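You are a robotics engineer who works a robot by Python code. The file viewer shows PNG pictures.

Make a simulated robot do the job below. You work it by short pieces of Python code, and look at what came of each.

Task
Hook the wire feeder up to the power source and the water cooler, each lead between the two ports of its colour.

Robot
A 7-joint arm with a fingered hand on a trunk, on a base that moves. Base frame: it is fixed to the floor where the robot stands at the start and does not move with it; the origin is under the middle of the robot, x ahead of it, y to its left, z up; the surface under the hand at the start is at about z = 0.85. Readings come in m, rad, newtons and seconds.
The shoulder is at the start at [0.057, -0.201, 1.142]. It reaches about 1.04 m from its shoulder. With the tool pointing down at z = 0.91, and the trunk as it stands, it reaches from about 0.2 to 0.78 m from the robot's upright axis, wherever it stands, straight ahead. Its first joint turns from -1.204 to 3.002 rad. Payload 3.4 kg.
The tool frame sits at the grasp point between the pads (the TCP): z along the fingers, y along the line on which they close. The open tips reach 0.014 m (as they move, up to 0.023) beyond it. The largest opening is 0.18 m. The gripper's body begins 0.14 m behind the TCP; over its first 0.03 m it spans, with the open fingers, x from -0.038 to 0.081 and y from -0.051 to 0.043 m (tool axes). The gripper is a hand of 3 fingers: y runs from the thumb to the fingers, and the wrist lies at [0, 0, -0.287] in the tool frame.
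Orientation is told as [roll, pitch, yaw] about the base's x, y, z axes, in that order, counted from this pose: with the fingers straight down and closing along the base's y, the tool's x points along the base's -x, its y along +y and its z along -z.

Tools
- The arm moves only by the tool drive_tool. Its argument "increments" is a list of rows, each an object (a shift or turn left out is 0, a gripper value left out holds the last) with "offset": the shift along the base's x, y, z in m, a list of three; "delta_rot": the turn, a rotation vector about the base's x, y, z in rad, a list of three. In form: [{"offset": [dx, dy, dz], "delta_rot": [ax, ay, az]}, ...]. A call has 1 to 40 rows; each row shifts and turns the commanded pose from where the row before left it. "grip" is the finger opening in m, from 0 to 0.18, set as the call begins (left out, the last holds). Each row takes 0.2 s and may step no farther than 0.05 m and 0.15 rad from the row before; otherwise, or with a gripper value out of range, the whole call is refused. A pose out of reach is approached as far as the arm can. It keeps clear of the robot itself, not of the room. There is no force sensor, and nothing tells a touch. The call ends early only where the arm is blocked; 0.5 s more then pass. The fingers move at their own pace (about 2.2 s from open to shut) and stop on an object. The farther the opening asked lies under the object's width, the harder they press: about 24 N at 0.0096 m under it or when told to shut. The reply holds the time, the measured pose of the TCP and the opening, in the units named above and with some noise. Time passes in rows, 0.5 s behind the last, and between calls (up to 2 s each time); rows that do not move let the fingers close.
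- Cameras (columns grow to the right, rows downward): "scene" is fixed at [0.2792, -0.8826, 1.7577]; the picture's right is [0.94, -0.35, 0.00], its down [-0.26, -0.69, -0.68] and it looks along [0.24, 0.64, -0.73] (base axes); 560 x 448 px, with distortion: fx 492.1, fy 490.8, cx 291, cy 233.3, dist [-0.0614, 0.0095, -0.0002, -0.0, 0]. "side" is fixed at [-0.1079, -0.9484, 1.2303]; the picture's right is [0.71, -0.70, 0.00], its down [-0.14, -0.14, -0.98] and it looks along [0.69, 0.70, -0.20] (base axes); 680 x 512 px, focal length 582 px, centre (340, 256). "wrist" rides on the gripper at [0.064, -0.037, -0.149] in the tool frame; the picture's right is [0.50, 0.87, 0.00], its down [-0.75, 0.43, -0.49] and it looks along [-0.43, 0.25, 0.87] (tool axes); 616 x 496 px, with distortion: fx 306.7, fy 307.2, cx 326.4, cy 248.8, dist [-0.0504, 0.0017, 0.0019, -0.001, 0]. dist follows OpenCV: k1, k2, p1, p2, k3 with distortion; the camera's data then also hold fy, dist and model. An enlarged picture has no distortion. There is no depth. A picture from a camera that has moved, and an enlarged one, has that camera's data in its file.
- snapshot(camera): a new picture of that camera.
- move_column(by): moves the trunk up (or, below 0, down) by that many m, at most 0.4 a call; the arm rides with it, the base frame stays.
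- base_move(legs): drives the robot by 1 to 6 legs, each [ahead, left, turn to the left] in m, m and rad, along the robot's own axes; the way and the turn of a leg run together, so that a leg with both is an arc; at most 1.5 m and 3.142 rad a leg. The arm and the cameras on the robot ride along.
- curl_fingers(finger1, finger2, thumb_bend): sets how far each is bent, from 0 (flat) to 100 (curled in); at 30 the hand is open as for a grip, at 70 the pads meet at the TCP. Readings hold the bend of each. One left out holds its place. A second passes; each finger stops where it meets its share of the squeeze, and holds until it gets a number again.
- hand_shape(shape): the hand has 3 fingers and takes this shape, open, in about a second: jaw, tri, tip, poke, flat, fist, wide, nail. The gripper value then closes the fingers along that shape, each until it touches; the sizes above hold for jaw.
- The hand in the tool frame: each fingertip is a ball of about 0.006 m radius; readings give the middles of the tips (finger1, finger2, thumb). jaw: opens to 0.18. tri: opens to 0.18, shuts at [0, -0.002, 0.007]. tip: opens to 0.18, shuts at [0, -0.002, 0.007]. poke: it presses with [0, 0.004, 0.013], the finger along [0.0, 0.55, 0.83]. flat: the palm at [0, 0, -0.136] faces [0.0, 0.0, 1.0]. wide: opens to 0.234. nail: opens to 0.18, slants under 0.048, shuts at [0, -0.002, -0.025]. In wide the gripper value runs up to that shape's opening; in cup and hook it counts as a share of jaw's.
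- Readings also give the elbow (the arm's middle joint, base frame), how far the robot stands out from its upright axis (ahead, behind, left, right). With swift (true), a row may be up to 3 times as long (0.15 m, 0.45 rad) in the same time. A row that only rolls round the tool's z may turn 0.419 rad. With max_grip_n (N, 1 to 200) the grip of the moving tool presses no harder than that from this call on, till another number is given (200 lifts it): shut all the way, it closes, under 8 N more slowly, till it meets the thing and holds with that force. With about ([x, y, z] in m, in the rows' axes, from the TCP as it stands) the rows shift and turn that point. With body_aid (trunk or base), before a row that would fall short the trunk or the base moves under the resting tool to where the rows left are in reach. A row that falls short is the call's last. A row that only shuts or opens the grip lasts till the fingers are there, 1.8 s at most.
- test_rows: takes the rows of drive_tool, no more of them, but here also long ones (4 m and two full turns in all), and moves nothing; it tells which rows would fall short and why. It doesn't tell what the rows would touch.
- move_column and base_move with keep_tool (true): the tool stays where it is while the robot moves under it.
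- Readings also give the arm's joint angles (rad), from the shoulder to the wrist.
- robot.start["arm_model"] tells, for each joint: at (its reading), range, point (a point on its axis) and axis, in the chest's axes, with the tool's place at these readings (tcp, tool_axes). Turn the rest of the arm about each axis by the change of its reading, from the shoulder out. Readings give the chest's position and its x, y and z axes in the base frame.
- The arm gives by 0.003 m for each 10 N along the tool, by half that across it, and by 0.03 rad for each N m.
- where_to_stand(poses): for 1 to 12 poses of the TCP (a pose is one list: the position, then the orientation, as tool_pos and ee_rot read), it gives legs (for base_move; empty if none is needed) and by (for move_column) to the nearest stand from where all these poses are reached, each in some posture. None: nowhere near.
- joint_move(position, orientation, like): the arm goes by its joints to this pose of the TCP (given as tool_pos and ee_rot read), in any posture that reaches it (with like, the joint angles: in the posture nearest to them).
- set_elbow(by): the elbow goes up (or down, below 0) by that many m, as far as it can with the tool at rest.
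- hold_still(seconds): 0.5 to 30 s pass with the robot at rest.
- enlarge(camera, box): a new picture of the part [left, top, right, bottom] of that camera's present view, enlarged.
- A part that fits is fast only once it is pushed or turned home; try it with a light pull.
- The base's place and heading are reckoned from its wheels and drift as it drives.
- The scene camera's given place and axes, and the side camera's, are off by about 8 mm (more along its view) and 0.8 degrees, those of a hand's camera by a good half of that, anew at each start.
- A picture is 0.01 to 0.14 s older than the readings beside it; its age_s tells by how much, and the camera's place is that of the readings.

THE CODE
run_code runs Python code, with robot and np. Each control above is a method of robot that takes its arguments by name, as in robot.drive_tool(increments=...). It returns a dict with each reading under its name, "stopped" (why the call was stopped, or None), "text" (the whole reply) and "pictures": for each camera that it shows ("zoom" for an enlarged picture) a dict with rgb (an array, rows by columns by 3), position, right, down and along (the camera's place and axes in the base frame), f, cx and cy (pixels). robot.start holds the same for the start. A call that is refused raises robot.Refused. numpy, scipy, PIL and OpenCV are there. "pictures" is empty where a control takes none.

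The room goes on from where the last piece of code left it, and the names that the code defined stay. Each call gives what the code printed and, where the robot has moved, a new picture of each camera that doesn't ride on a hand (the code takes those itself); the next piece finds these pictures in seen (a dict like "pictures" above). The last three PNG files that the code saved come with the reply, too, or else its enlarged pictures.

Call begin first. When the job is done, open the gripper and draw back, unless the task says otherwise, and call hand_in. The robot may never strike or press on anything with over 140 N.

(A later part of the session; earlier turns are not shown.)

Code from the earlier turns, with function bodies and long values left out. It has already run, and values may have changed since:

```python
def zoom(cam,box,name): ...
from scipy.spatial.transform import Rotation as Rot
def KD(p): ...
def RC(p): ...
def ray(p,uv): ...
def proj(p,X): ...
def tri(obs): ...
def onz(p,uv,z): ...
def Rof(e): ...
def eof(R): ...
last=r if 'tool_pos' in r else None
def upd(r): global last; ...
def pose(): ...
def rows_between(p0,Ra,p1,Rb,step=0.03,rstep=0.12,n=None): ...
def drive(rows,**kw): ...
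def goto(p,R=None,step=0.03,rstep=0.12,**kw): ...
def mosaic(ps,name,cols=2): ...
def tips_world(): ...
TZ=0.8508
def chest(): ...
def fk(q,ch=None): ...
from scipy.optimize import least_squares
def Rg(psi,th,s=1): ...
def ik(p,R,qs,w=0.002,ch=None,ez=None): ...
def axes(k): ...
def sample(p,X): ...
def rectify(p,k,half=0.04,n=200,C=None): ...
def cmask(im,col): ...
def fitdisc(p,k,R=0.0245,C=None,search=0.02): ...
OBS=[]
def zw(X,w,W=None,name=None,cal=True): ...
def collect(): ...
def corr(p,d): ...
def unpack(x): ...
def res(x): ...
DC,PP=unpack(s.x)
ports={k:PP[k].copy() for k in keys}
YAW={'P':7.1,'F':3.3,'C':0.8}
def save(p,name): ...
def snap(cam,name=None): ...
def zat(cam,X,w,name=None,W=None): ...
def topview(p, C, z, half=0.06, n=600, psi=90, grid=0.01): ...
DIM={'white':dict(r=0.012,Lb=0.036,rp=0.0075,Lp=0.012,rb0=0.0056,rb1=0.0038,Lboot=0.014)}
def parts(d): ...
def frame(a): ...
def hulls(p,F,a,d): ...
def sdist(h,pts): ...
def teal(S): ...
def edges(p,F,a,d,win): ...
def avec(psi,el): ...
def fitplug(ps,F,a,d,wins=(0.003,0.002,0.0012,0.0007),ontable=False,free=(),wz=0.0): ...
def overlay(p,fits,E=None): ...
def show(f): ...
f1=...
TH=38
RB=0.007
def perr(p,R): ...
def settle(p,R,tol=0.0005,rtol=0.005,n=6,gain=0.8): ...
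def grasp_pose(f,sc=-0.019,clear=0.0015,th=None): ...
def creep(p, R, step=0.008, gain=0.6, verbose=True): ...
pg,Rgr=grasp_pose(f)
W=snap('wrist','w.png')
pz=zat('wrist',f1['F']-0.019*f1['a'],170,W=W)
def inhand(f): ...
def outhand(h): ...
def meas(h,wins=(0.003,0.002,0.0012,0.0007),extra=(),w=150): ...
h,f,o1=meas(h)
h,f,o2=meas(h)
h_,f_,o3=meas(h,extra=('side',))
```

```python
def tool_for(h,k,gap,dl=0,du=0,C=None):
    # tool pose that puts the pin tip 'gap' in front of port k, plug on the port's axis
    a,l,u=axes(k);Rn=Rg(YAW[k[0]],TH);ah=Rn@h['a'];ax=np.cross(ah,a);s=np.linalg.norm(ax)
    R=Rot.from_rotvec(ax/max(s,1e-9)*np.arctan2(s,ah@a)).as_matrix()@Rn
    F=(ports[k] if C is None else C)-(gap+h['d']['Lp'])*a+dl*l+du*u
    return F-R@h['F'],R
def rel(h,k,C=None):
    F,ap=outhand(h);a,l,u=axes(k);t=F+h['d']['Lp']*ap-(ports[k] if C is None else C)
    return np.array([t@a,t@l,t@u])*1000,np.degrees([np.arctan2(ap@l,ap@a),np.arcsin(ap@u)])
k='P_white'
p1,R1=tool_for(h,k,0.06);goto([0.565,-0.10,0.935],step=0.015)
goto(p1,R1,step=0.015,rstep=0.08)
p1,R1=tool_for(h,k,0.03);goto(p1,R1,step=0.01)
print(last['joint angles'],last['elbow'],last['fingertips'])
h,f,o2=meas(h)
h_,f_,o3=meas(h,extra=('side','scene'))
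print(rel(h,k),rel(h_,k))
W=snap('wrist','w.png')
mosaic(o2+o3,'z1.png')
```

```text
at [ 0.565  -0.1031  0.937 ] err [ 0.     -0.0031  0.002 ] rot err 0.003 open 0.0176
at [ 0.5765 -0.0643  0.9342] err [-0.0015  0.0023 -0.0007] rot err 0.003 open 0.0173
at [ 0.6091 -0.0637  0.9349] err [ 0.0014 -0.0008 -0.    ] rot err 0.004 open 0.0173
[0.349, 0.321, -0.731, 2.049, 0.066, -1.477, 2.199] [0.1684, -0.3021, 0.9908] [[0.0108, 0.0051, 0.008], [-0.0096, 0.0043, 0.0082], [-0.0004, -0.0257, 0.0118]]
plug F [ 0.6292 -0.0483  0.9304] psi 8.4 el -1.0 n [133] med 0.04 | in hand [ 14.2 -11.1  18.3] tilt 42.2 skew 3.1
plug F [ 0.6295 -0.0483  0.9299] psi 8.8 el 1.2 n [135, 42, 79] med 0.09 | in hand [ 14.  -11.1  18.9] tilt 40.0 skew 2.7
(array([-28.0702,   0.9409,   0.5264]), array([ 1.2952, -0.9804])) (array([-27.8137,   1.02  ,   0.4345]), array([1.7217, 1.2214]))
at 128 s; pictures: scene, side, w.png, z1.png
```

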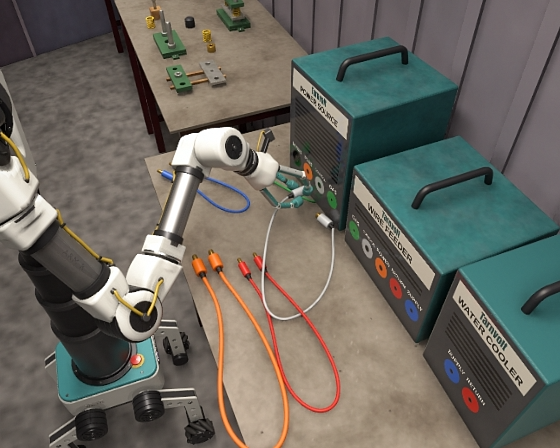

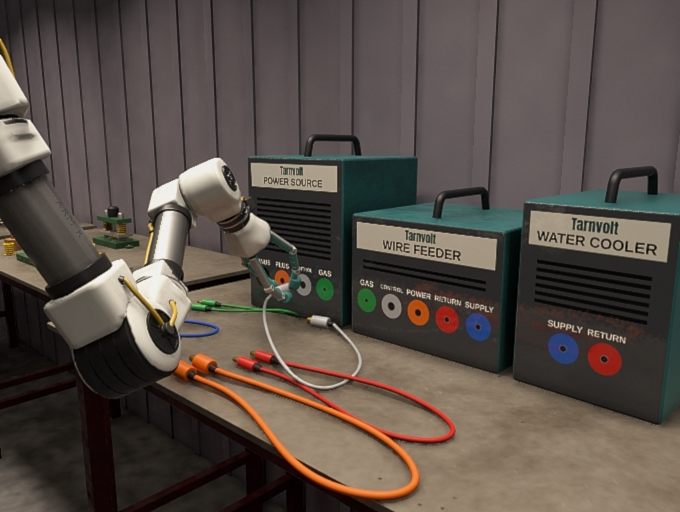

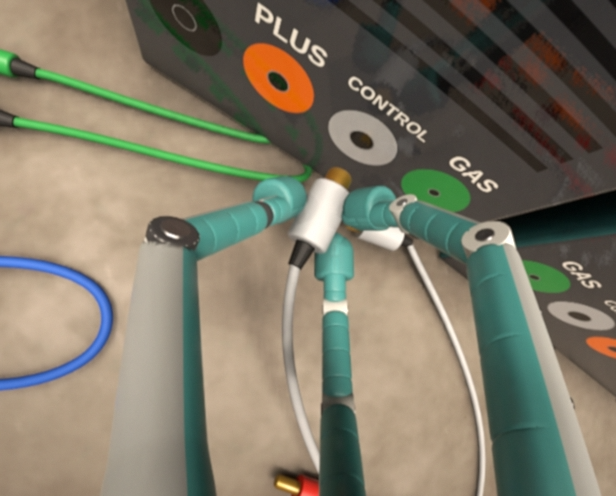

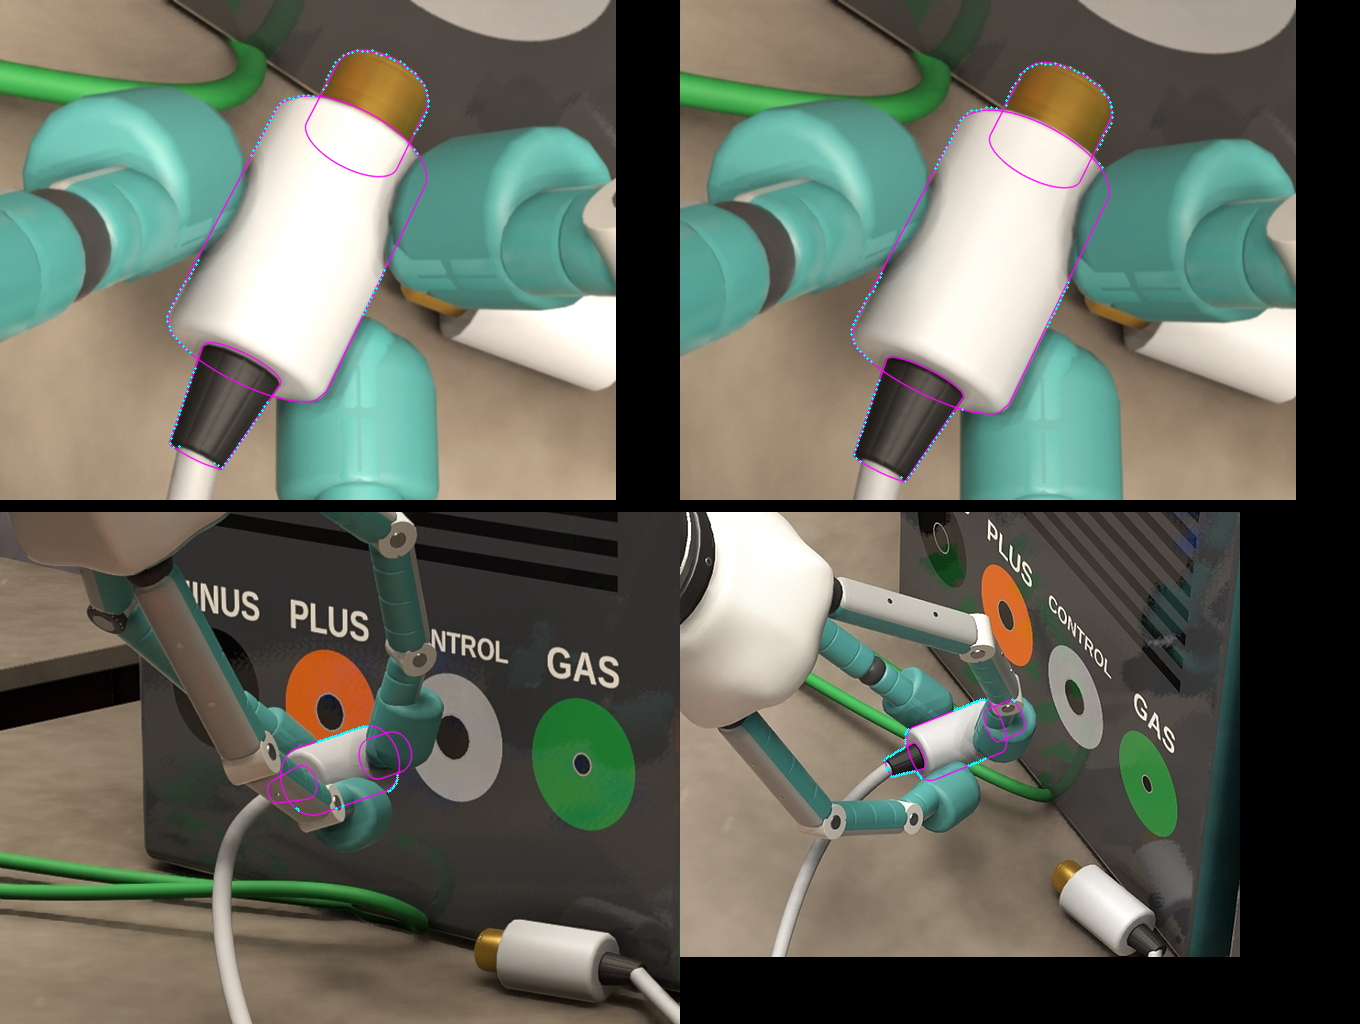

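```python
a,l,u=axes(k);B=np.array([a,l,u])
p0,Ra=pose()
def rp(tag): 
    e,w=perr(p0,Ra);print(tag,(-B@e*1000).round(2),(-B@w).round(4),last['joint angles'])
for i in range(3): upd(robot.drive_tool(increments=[{'offset':[0,0,0]}]));rp('zero')
for i in range(4): upd(robot.drive_tool(increments=[{'offset':(0.0005*l).tolist()}]));rp('l+.5')
for i in range(4): upd(robot.drive_tool(increments=[{'offset':(-0.0005*l).tolist()}]));rp('l-.5')
for i in range(5): upd(robot.drive_tool(increments=[{'offset':(0.002*a).tolist()}]));rp('a+2')
upd(robot.hold_still(seconds=1));rp('hold')
upd(robot.hold_still(seconds=1));rp('hold')
```

```text
zero [ 0.07 -0.21 -0.1 ] [ 0.0002 -0.002  -0.    ] [0.349, 0.321, -0.731, 2.049, 0.068, -1.475, 2.199]
zero [-0.02 -0.2  -0.1 ] [ 0.0002 -0.002  -0.    ] [0.349, 0.321, -0.731, 2.049, 0.066, -1.475, 2.199]
zero [-0.02 -0.2  -0.2 ] [ 0.0002 -0.002  -0.    ] [0.349, 0.321, -0.731, 2.049, 0.066, -1.475, 2.199]
l+.5 [-0.12 -0.19 -0.2 ] [ 0.0002 -0.002  -0.    ] [0.349, 0.321, -0.731, 2.049, 0.066, -1.475, 2.199]
l+.5 [-0.02 -0.2  -0.3 ] [0. 0. 0.] [0.349, 0.321, -0.731, 2.049, 0.066, -1.475, 2.199]
l+.5 [-0.77  0.3   0.5 ] [ 0.0002 -0.002  -0.    ] [0.347, 0.321, -0.733, 2.047, 0.065, -1.475, 2.199]
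l+.5 [-0.52  1.48 -1.8 ] [ 0.0002 -0.002  -0.    ] [0.347, 0.319, -0.733, 2.047, 0.063, -1.475, 2.201]
l-.5 [-0.61  1.59 -1.9 ] [ 0.0002 -0.002  -0.    ] [0.347, 0.319, -0.733, 2.047, 0.063, -1.475, 2.201]
l-.5 [-0.51  1.58 -1.7 ] [ 0.0002 -0.002  -0.    ] [0.347, 0.319, -0.733, 2.047, 0.063, -1.475, 2.201]
l-.5 [ 0.01  1.71 -1.3 ] [0. 0. 0.] [0.349, 0.318, -0.733, 2.047, 0.065, -1.475, 2.199]
l-.5 [-0.5   1.67  0.7 ] [ 0.0002 -0.002  -0.    ] [0.349, 0.319, -0.733, 2.046, 0.065, -1.473, 2.199]
a+2 [1.77 0.48 0.  ] [ 0.0002 -0.002  -0.    ] [0.351, 0.318, -0.731, 2.04, 0.066, -1.471, 2.197]
a+2 [2.64 0.17 0.1 ] [0. 0. 0.] [0.36, 0.325, -0.738, 2.037, 0.073, -1.47, 2.206]
a+2 [ 4.61 -0.98  0.1 ] [0. 0. 0.] [0.363, 0.323, -0.737, 2.032, 0.075, -1.466, 2.204]
a+2 [ 7.37 -0.72  0.4 ] [0. 0. 0.] [0.368, 0.321, -0.735, 2.026, 0.08, -1.464, 2.201]
a+2 [ 9.91  0.28 -0.1 ] [0. 0. 0.] [0.372, 0.319, -0.735, 2.018, 0.08, -1.461, 2.201]
hold [9.82 0.39 0.  ] [ 0.0002 -0.002  -0.    ] [0.372, 0.319, -0.735, 2.018, 0.079, -1.461, 2.201]
hold [9.82 0.39 0.  ] [ 0.0002 -0.002  -0.    ] [0.372, 0.319, -0.735, 2.018, 0.079, -1.461, 2.201]
at 137 s; pictures: scene, side
```

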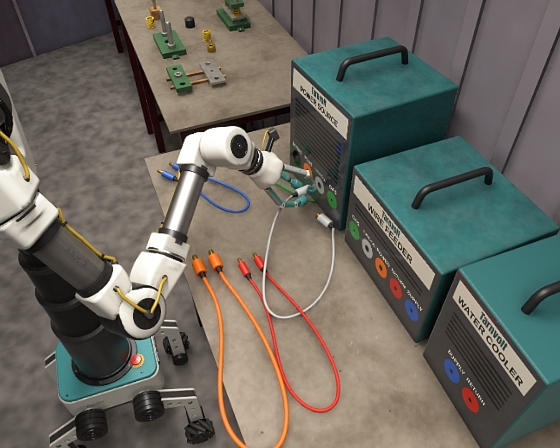

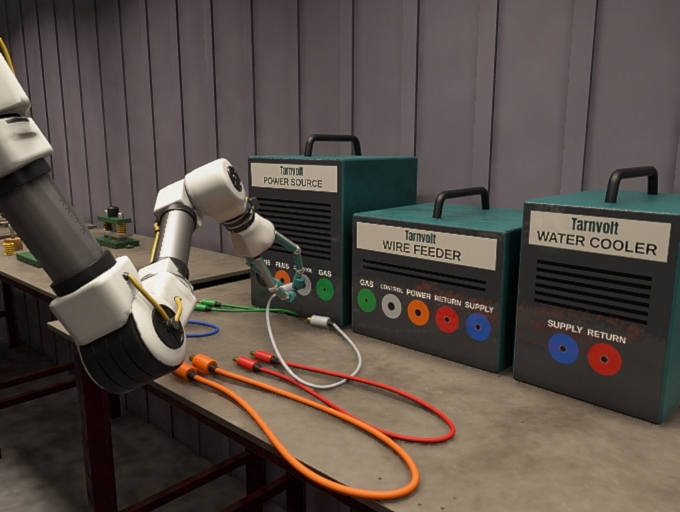

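```python
RR={}
for cam,kk,p,uv,inl in OBS:
    q=corr(p,DC[cam]);f_=fitdisc(q,kk,R=0.0235,search=0.004)
    if f_ and f_['inl']>150: RR.setdefault(cam,[]).append(f_['R'])
for c,v in RR.items(): print(c,np.mean(v),np.std(v),len(v))
RD=float(np.mean(RR['wrist']))
def reg(p,k):
    # shift the wrist picture's camera so the port disc is where it is known to be
    f=fitdisc(p,k,R=RD,search=0.005)
    if not f or f['inl']<70: print('no disc');return p
    o=p['position'];Cs=o+(f['C']-o)*RD/f['R'];d=(ports[k]-o)/np.linalg.norm(ports[k]-o)
    sh=ports[k]-Cs;sh=sh-0.5*(sh@d)*d
    q=dict(p);q['position']=o+sh;q['shift']=sh;return q
def look(h,k,extra=('side','scene'),wins=(0.002,0.0012,0.0007),quiet=False):
    F,a=outhand(h);W=snap('wrist');pd=reg(zat('wrist',ports[k],130,W=W),k);sh=pd.get('shift',np.zeros(3))
    pz=zat('wrist',F-0.012*a,160,W=W);pz['position']=pz['position']+sh
    ps=[pz]+[zat(c,F-0.01*a,{'side':114,'scene':94}[c]) for c in extra]
    f=fitplug(ps,F+sh,a,h['d'],wins=wins);g=dict(f);g['F']=f['F']-sh;h2=inhand(g)
    A,l,u=axes(k);t=f['F']+h['d']['Lp']*f['a']-ports[k];e=np.array([t@A,t@l,t@u]);an=np.array([np.arctan2(f['a']@l,f['a']@A),np.arcsin(f['a']@u)])
    if not quiet: print('tip a,l,u',(e*1000).round(1),'yaw,el',np.degrees(an).round(1),'n',f['n'],'shift',(sh*1000).round(1),'| in hand',(h2['F']*1000).round(1),'tilt %.1f skew %.1f'%(np.degrees(np.arctan2(h2['a'][2],h2['a'][0])),np.degrees(np.arcsin(h2['a'][1]))))
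    return h2,e,an,[overlay(p,[f],E) for p,E in zip(ps,f['E'])]+[pd['rgb']]
def nudge(h,k,da=0,dl=0,du=0,dyaw=0,dele=0,n=1):
    A,l,u=axes(k);w=dyaw*u-dele*l;F,ap=outhand(h);tip=F+h['d']['Lp']*ap;p,_=pose()
    off=da*A+dl*l+du*u+np.cross(w,p-tip)
    return upd(robot.drive_tool(increments=[{'offset':(off/n).tolist(),'delta_rot':(w/n).tolist()}]*n))
h,e,an,o=look(h,k)
nudge(h,k,-0.008-e[0],-e[1],-e[2],-an[0],-an[1],n=2)
h,e,an,o=look(h,k);look(h,k,extra=())
mosaic(o,'z1.png')
```

```text
side 0.0232003623002024 2.343458547642917e-05 10
scene 0.023165363475011424 1.5239414536174876e-05 4
wrist 0.023233647660817522 8.97508604005437e-05 53
tip a,l,u [-17.6   1.   -0.5] yaw,el [ 1.1 -3. ] n [133, 21, 43] shift [-0.3 -0.1  0.2] | in hand [ 14.4 -10.8  19.6] tilt 44.3 skew 3.3
tip a,l,u [-8.8  0.7 -0.9] yaw,el [-0.2  0. ] n [136, 31, 57] shift [-0.9  1.  -0.4] | in hand [ 13.8 -10.1  21.5] tilt 44.4 skew 3.0
tip a,l,u [-9.8  1.   1. ] yaw,el [0.  1.3] n [131] shift [-0.9  1.  -0.4] | in hand [ 14.3 -10.4  19.7] tilt 43.2 skew 2.8
at 138 s; pictures: scene, side, z1.png
```

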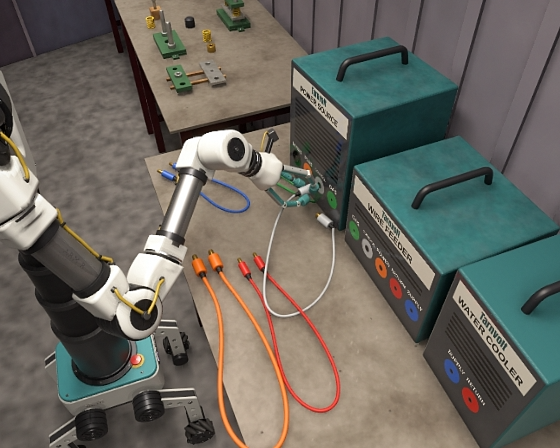

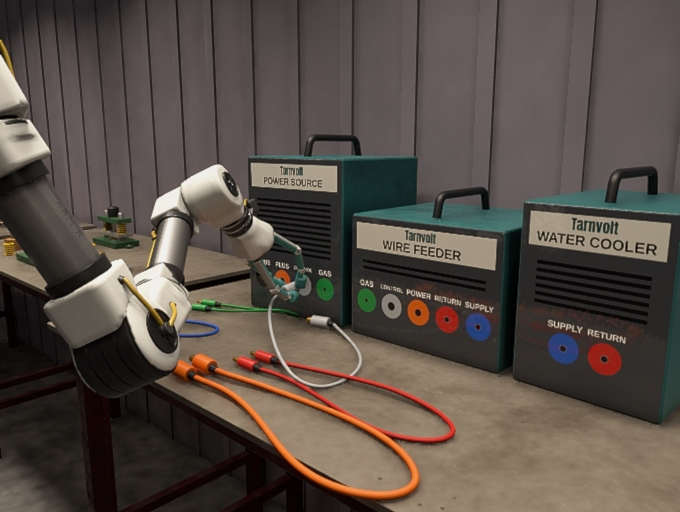

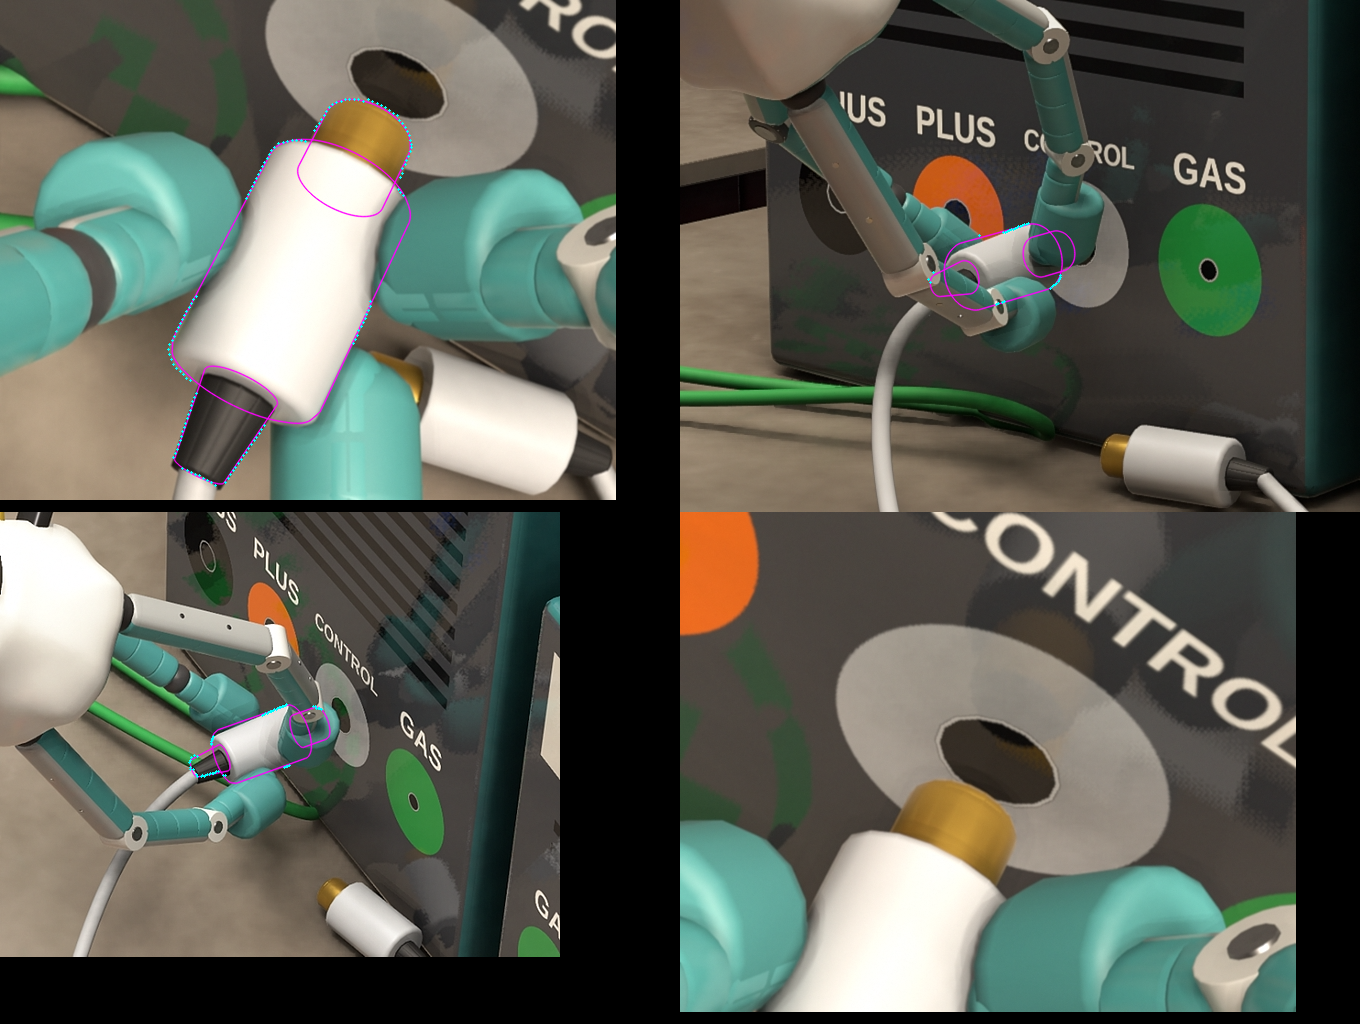

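```python
h,e,an,o=look(h,k,extra=())
nudge(h,k,-0.003-e[0],-e[1],-e[2]*0.5,0,0,n=2)
h,e,an,o1=look(h,k,extra=())
nudge(h,k,0.003,-e[1],-e[2]*0.5,0,0,n=2)
h,e,an,o2=look(h,k,extra=())
mosaic(o1+o2,'z1.png')
```

```text
tip a,l,u [-9.8  1.   1. ] yaw,el [0.  1.4] n [131] shift [-0.9  1.  -0.4] | in hand [ 14.3 -10.4  19.7] tilt 43.0 skew 2.8
tip a,l,u [-3.   0.1  0.3] yaw,el [0.4 3.2] n [128] shift [-0.6  1.2  0.1] | in hand [ 13.  -10.   18.7] tilt 41.1 skew 2.5
tip a,l,u [ 1.2  0.2 -0.3] yaw,el [0.  3.4] n [130] shift [-1.6  0.7  0.3] | in hand [ 14.3 -11.3  20.7] tilt 41.0 skew 2.9
at 139 s; pictures: scene, side, z1.png
```

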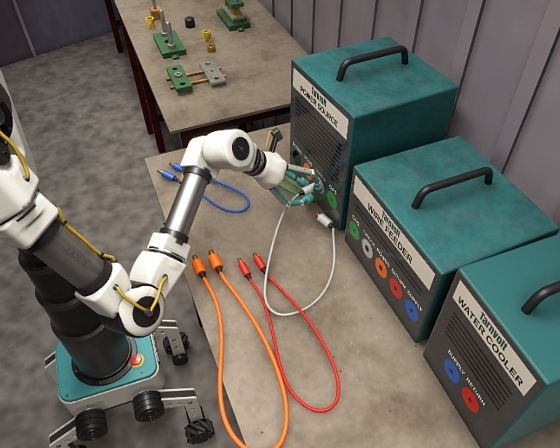

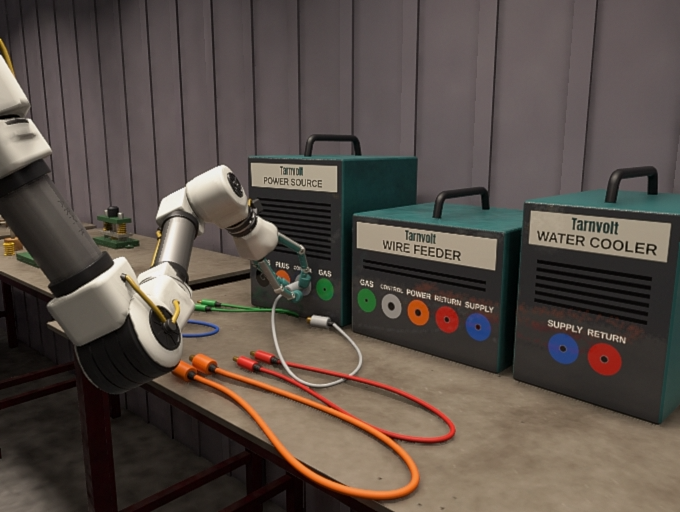

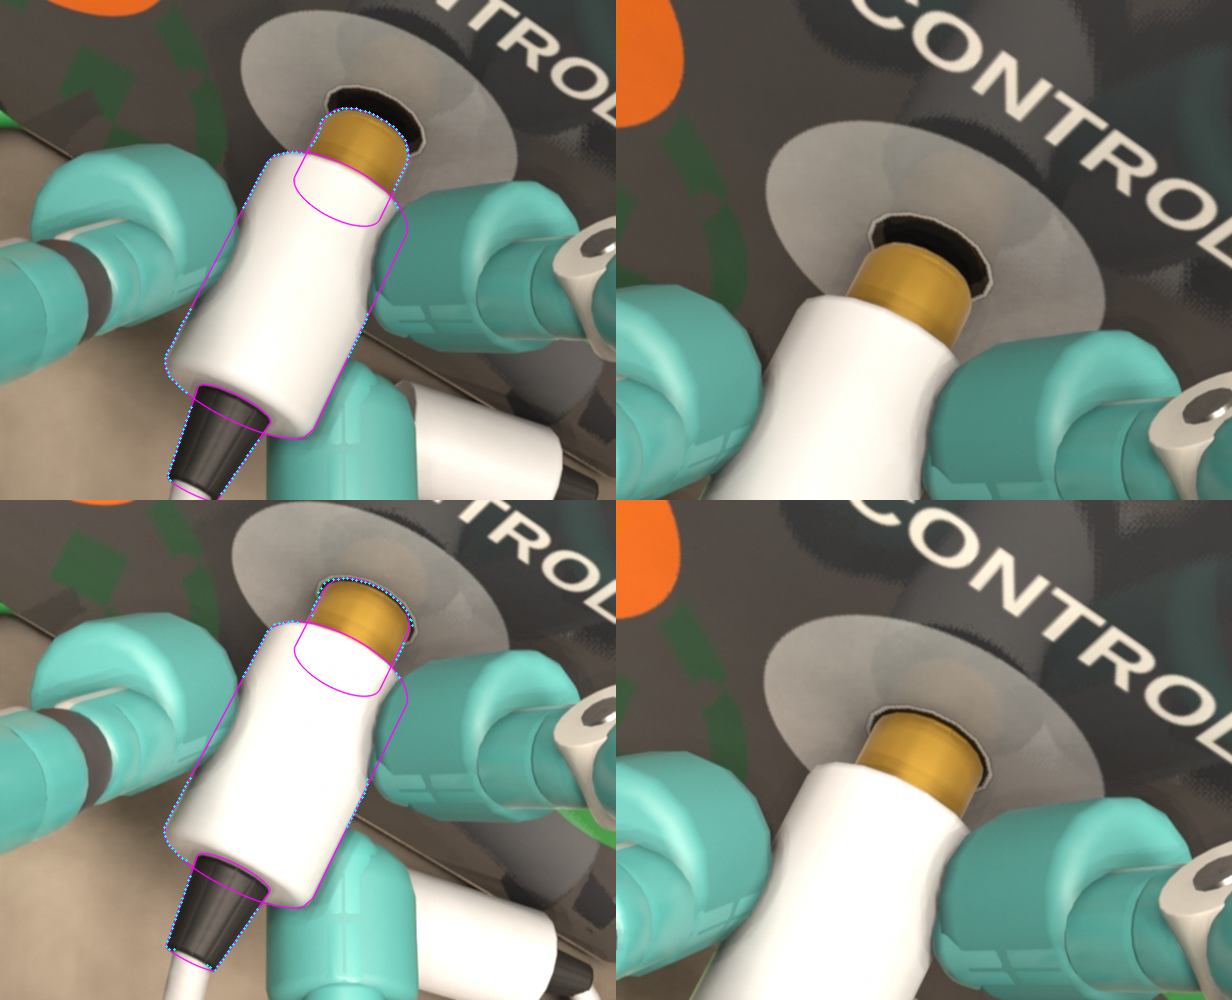

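```python
_edges=edges;SKIP=set()
def edges(p,F,a,d,win):
    out,sc=_edges(p,F,a,d,win)
    for s_ in SKIP: out[s_]=out[s_][:0]
    return out,sc
def push(h,k,steps,n=2):
    global SKIP
    SKIP={'pin'};A,l,u=axes(k);p0,_=pose();tot=0;ims=[]
    for s_ in steps:
        r=nudge(h,k,s_,n=n);tot+=s_;p1,_=pose()
        print('cmd %.1f moved'%(tot*1000),(np.array([A,l,u])@(p1-p0)*1000).round(1),end='  ')
        _,e,an,o=look(h,k,extra=(),wins=(0.003,0.002,0.0012,0.0007));ims.append(o[0])
        if r['stopped'] or tot-(p1-p0)@A>0.007: print('lagging');break
    SKIP=set();return e,ims
e,ims=push(h,k,[0.003]*4)
mosaic(ims,'z1.png')
```

```text
cmd 3.0 moved [ 1.  -0.3 -0.4]  tip a,l,u [2.3 0.4 0.6] yaw,el [1.3 4.6] n [97] shift [-1.3 -0.3 -0.8] | in hand [ 15.9 -12.4  19.2] tilt 39.7 skew 1.7
cmd 6.0 moved [ 4.6  2.4 -0.8]  tip a,l,u [  7.5  -0.9 -15. ] yaw,el [  3.3 -14.6] n [65] shift [-1.  -0.7 -0.7] | in hand [ 9.  -8.4 28.3] tilt 58.7 skew -0.2
cmd 9.0 moved [ 7.6  1.4 -0.7]  tip a,l,u [3.9 0.4 1.3] yaw,el [-0.1  6.5] n [87] shift [-1.2 -0.7 -0.8] | in hand [ 12.6 -11.8  15.2] tilt 37.8 skew 3.3
cmd 12.0 moved [8.9 1.  0.2]  tip a,l,u [5.2 0.9 6.2] yaw,el [-1.1 15.9] n [81] shift [-0.5  1.4 -1.2] | in hand [ 14.  -10.8  13.1] tilt 28.5 skew 4.2
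at 143 s; pictures: scene, side, z1.png
```

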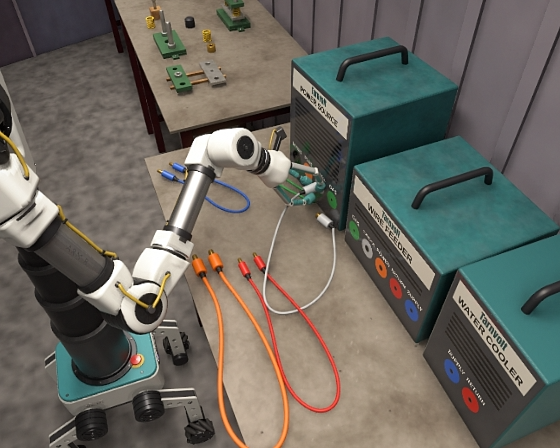

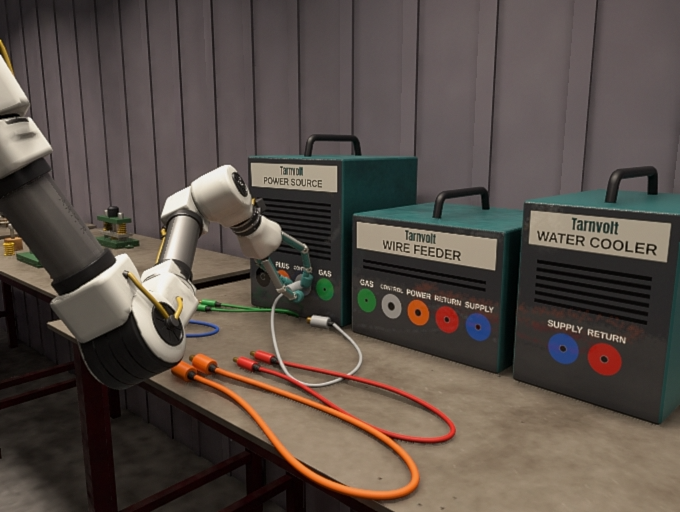

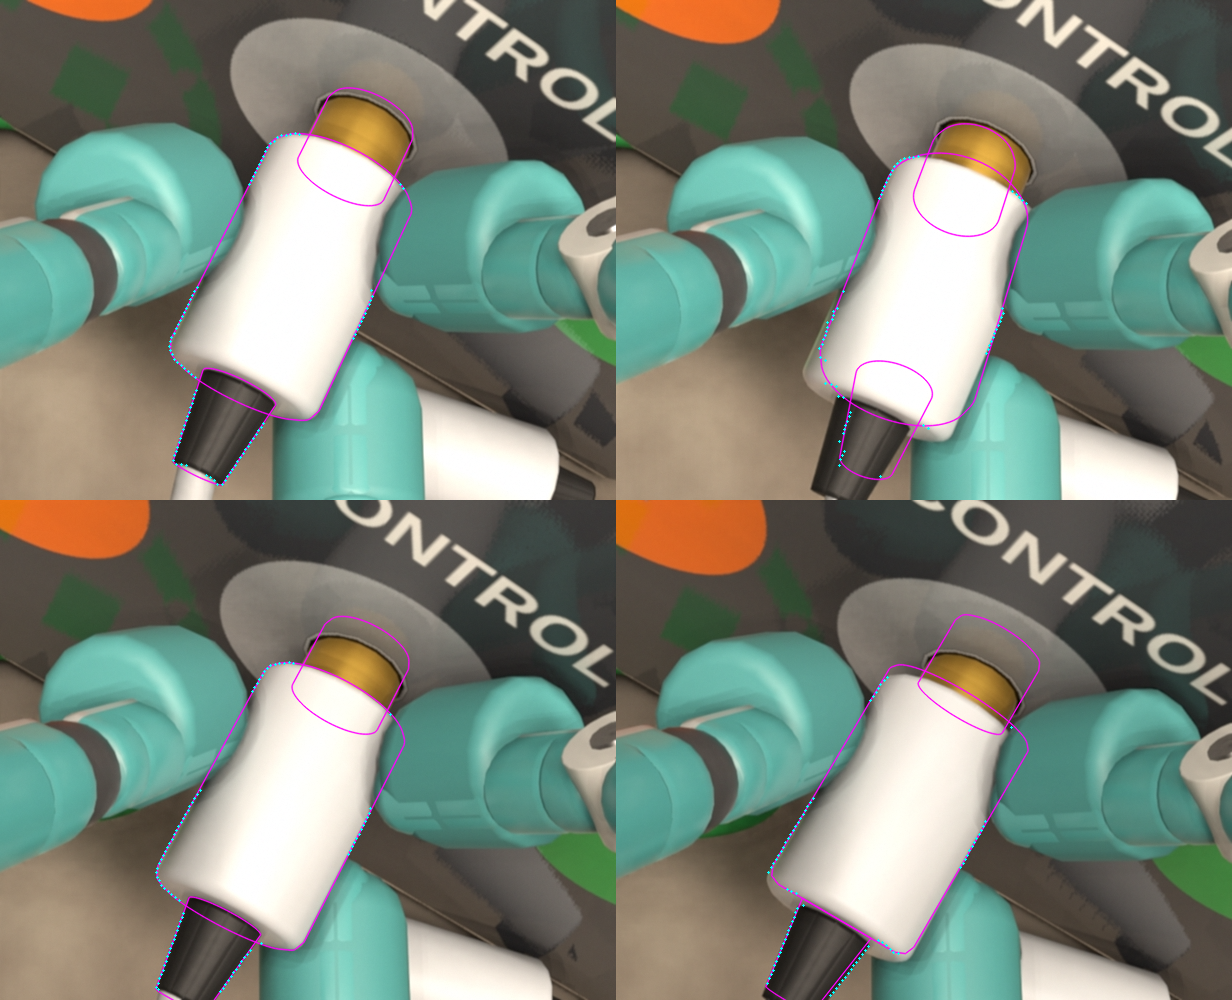

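```python
print(last['fingertips'],last['bend'],last['ee_rot'],np.degrees(eof(Rg(7.1,38))),np.degrees(last['ee_rot']))
C=ports[k]-0.025*axes(k)[0]
mosaic([zat('side',C,114),zat('scene',C,94),zat('wrist',C,190),zat('wrist',ports[k],104)],'z1.png')
```

```text
[[0.0076, 0.0055, 0.0058], [-0.0147, 0.0035, 0.0074], [-0.0002, -0.0253, 0.0104]] [69.0, 66.0, 65.0] [0.008, 0.774, -2.957] [   0.    38.  -172.9] [   0.4584   44.3469 -169.4236]
at 143 s; pictures: z1.png
```

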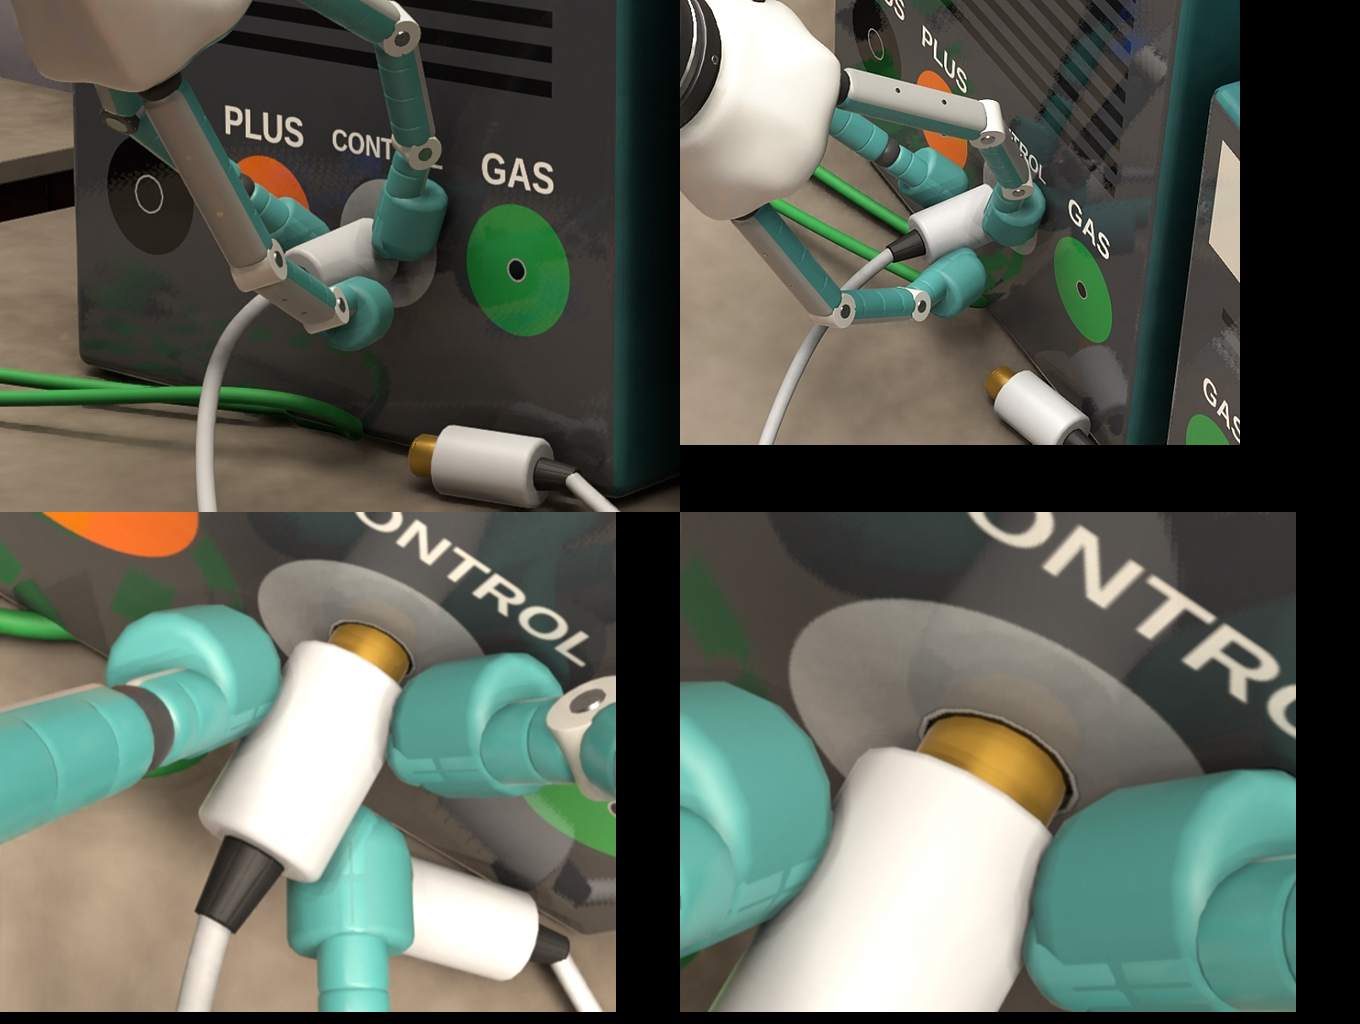

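```python
def fitin(ps,k,d,dep0,wins=(0.0025,0.0015,0.001,0.0006),x0=None):
    global SKIP
    SKIP={'pin'};A,l,u=axes(k);y0=np.radians(YAW[k[0]])
    def pf(x):
        a=avec(y0+x[1],x[2]);return ports[k]+x[3]*l+x[4]*u+(x[0]-d['Lp'])*a,a
    best=None
    for dd in np.atleast_1d(dep0):
        x=np.array([dd,0,0,0,0.]) if x0 is None else np.r_[dd,x0,0,0]
        for win in wins:
            E=[edges(p,*pf(x),d,win) for p in ps]
            def f(x):
                o=[]
                for p,(e,sc) in zip(ps,E):
                    H=hulls(p,*pf(x),d)
                    for q in e:
                        if len(e[q]): o+=list(sdist(H[q],e[q])[0]/sc*1000*(0.7 if q=='boot' else 1))
                return np.array(o+[x[3]*300,x[4]*300]*12+[x[1],x[2]])
            s=least_squares(f,x,loss='cauchy',f_scale=max(0.12,win*120),x_scale=[.001,.03,.03,.001,.001],max_nfev=20);x=s.x
        sc_=(abs(s.fun)<0.2).sum()
        if best is None or sc_>best[0]: best=(sc_,x,E)
    SKIP=set();sc_,x,E=best;F,a=pf(x);f=dict(F=F,a=a,d=d)
    return x,f,[overlay(p,[f],e) for p,e in zip(ps,E)],sc_
def lookin(k,d,dep0,cams=('wrist','side','scene')):
    A,l,u=axes(k);C=ports[k]-0.026*A;ps=[]
    for c in cams:
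        if c=='wrist':
            W=snap('wrist');pd=reg(zat('wrist',ports[k],130,W=W),k);pz=zat('wrist',C,180,W=W);pz['position']=pz['position']+pd.get('shift',0);ps.append(pz)
        else: ps.append(zat(c,C,{'side':114,'scene':94}[c]))
    x,f,o,sc_=fitin(ps,k,d,dep0)
    tp=(tips_world()-ports[k])@np.array([A,l,u]).T*1000
    print('depth %.1f of %.1f yaw %.1f el %.1f off %.1f %.1f score %d'%(x[0]*1000,d['Lp']*1000,*np.degrees(x[1:3]),x[3]*1000,x[4]*1000,sc_),'tips',tp.round(1).tolist())
    return x,f,o
x,f,o=lookin(k,DIM['white'],[0.003,0.005])
x2,f,o2=lookin(k,DIM['white'],[0.003,0.005],cams=('wrist',))
mosaic(o+o2,'z1.png')
```

```text
depth 5.0 of 11.9 yaw -2.1 el 6.9 off 0.4 -0.3 score 220 tips [[-14.6, -17.1, 5.0], [-29.5, -16.0, -11.8], [-18.7, 13.5, -3.9]]
depth 5.0 of 11.9 yaw -2.1 el 5.9 off 0.6 -0.0 score 121 tips [[-14.6, -17.1, 5.0], [-29.5, -16.0, -11.8], [-18.7, 13.5, -3.9]]
at 143 s; pictures: z1.png
```

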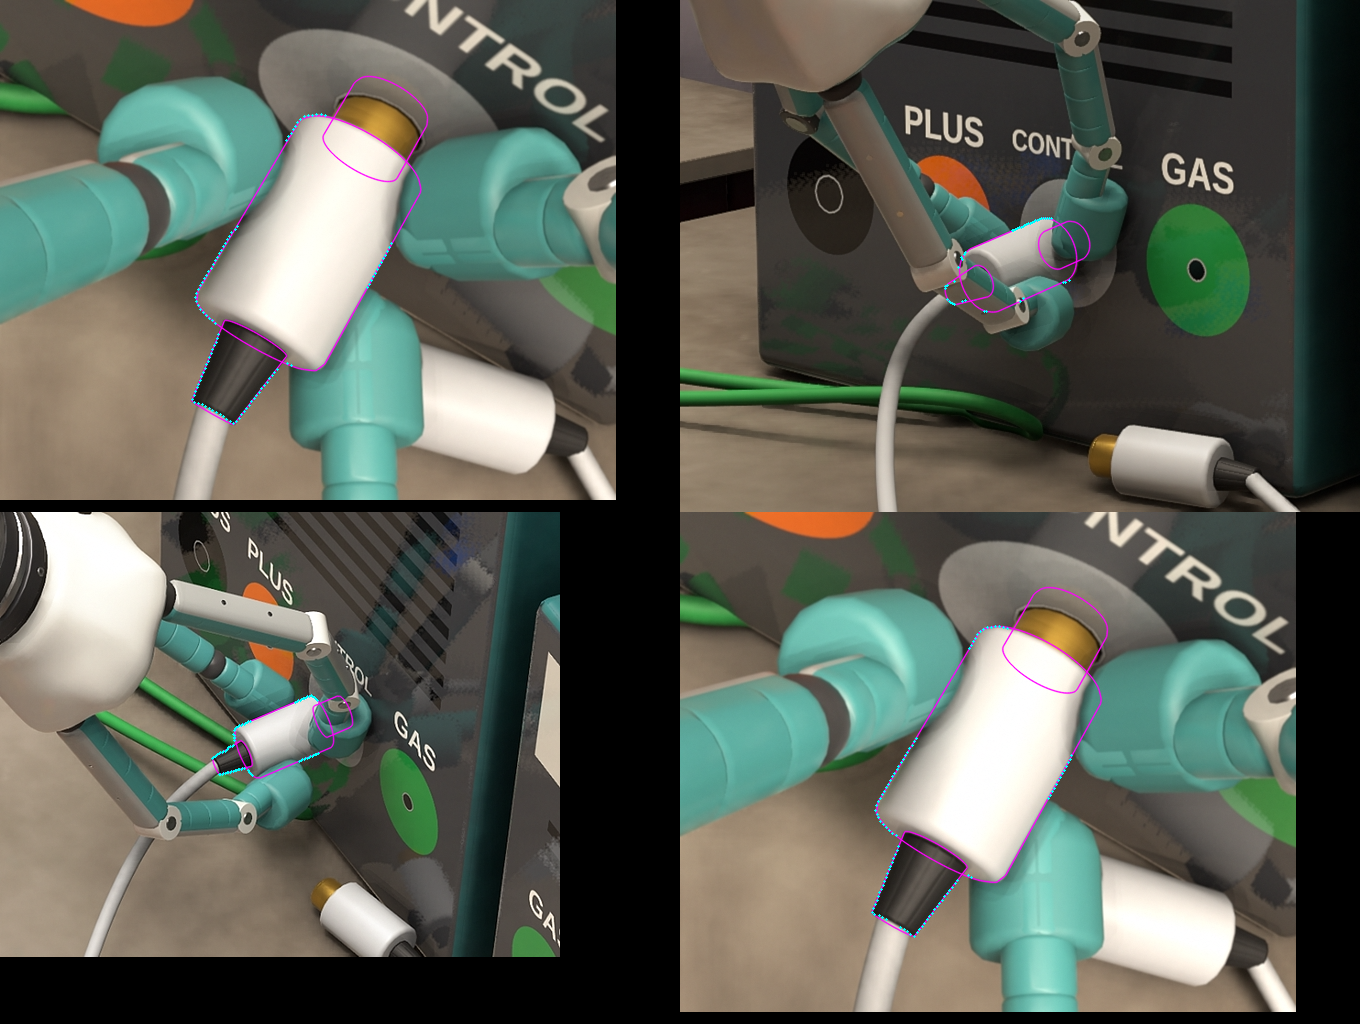

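```python
def swing(k,da=0,dl=0,du=0,dyaw=0,dele=0,n=2):
    A,l,u=axes(k);w=dyaw*u-dele*l;p,_=pose();off=da*A+dl*l+du*u+np.cross(w,p-ports[k])
    return upd(robot.drive_tool(increments=[{'offset':(off/n).tolist(),'delta_rot':(w/n).tolist()}]*n))
swing(k,da=-0.001,du=0.0005,dyaw=np.radians(1.5),dele=np.radians(-5),n=3)
x,f,o=lookin(k,DIM['white'],[0.005,0.008,0.011]);print(last['fingertips'])
mosaic(o,'z1.png')
```

```text
depth 5.7 of 11.9 yaw -1.6 el 4.1 off 0.8 -0.3 score 189 tips [[-12.2, -16.0, 6.5], [-28.8, -15.3, -11.0], [-17.8, 14.5, -1.9]]
[[0.0076, 0.0055, 0.0058], [-0.0163, 0.0035, 0.0088], [-0.0002, -0.0253, 0.0104]]
at 144 s; pictures: scene, side, z1.png
```

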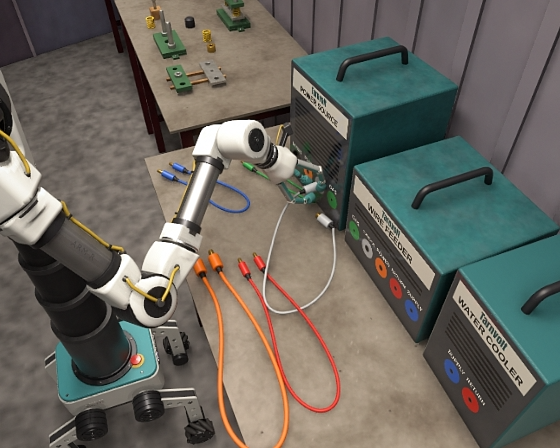

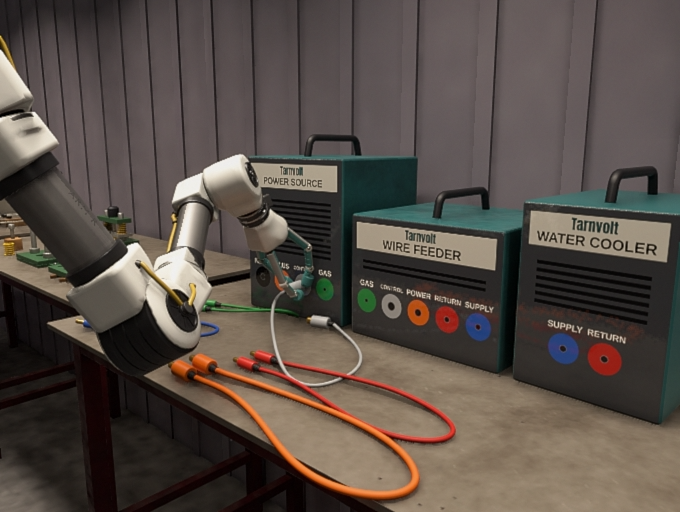

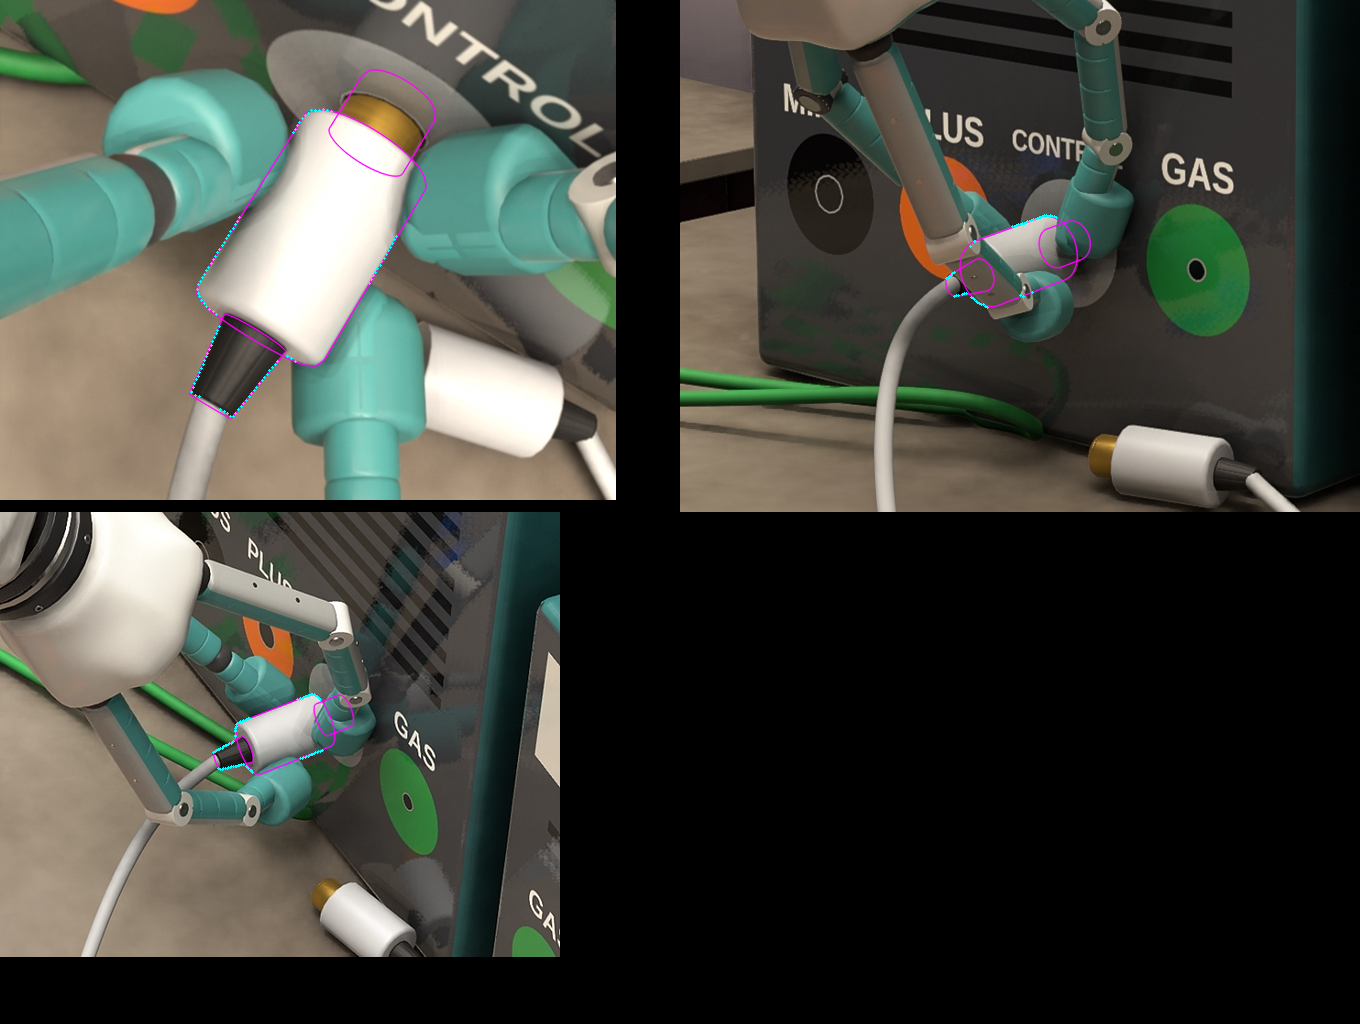

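```python
swing(k,da=0,du=0.002,dl=-0.0012,n=2)
x,f,o=lookin(k,DIM['white'],[0.006,0.009,0.012]);print(last['fingertips'])
swing(k,da=0,du=0.001,dl=-0.0005,n=2)
x,f,o=lookin(k,DIM['white'],[0.006,0.009,0.012]);print(last['fingertips'])
mosaic(o,'z1.png')
```

```text
depth 6.1 of 11.9 yaw -1.0 el 1.6 off 1.0 -0.7 score 192 tips [[-12.1, -16.3, 7.0], [-29.4, -14.3, -9.0], [-17.7, 14.1, -1.4]]
[[0.0076, 0.0055, 0.0058], [-0.0158, 0.0021, 0.0073], [-0.0002, -0.0253, 0.0104]]
depth 6.3 of 11.9 yaw -0.6 el 0.2 off 0.8 -0.4 score 192 tips [[-11.7, -15.9, 8.6], [-30.1, -15.7, -7.3], [-18.0, 14.5, -0.5]]
[[0.0084, 0.0038, 0.0066], [-0.0158, 0.0021, 0.0073], [-0.0003, -0.027, 0.0113]]
at 145 s; pictures: scene, side, z1.png
```

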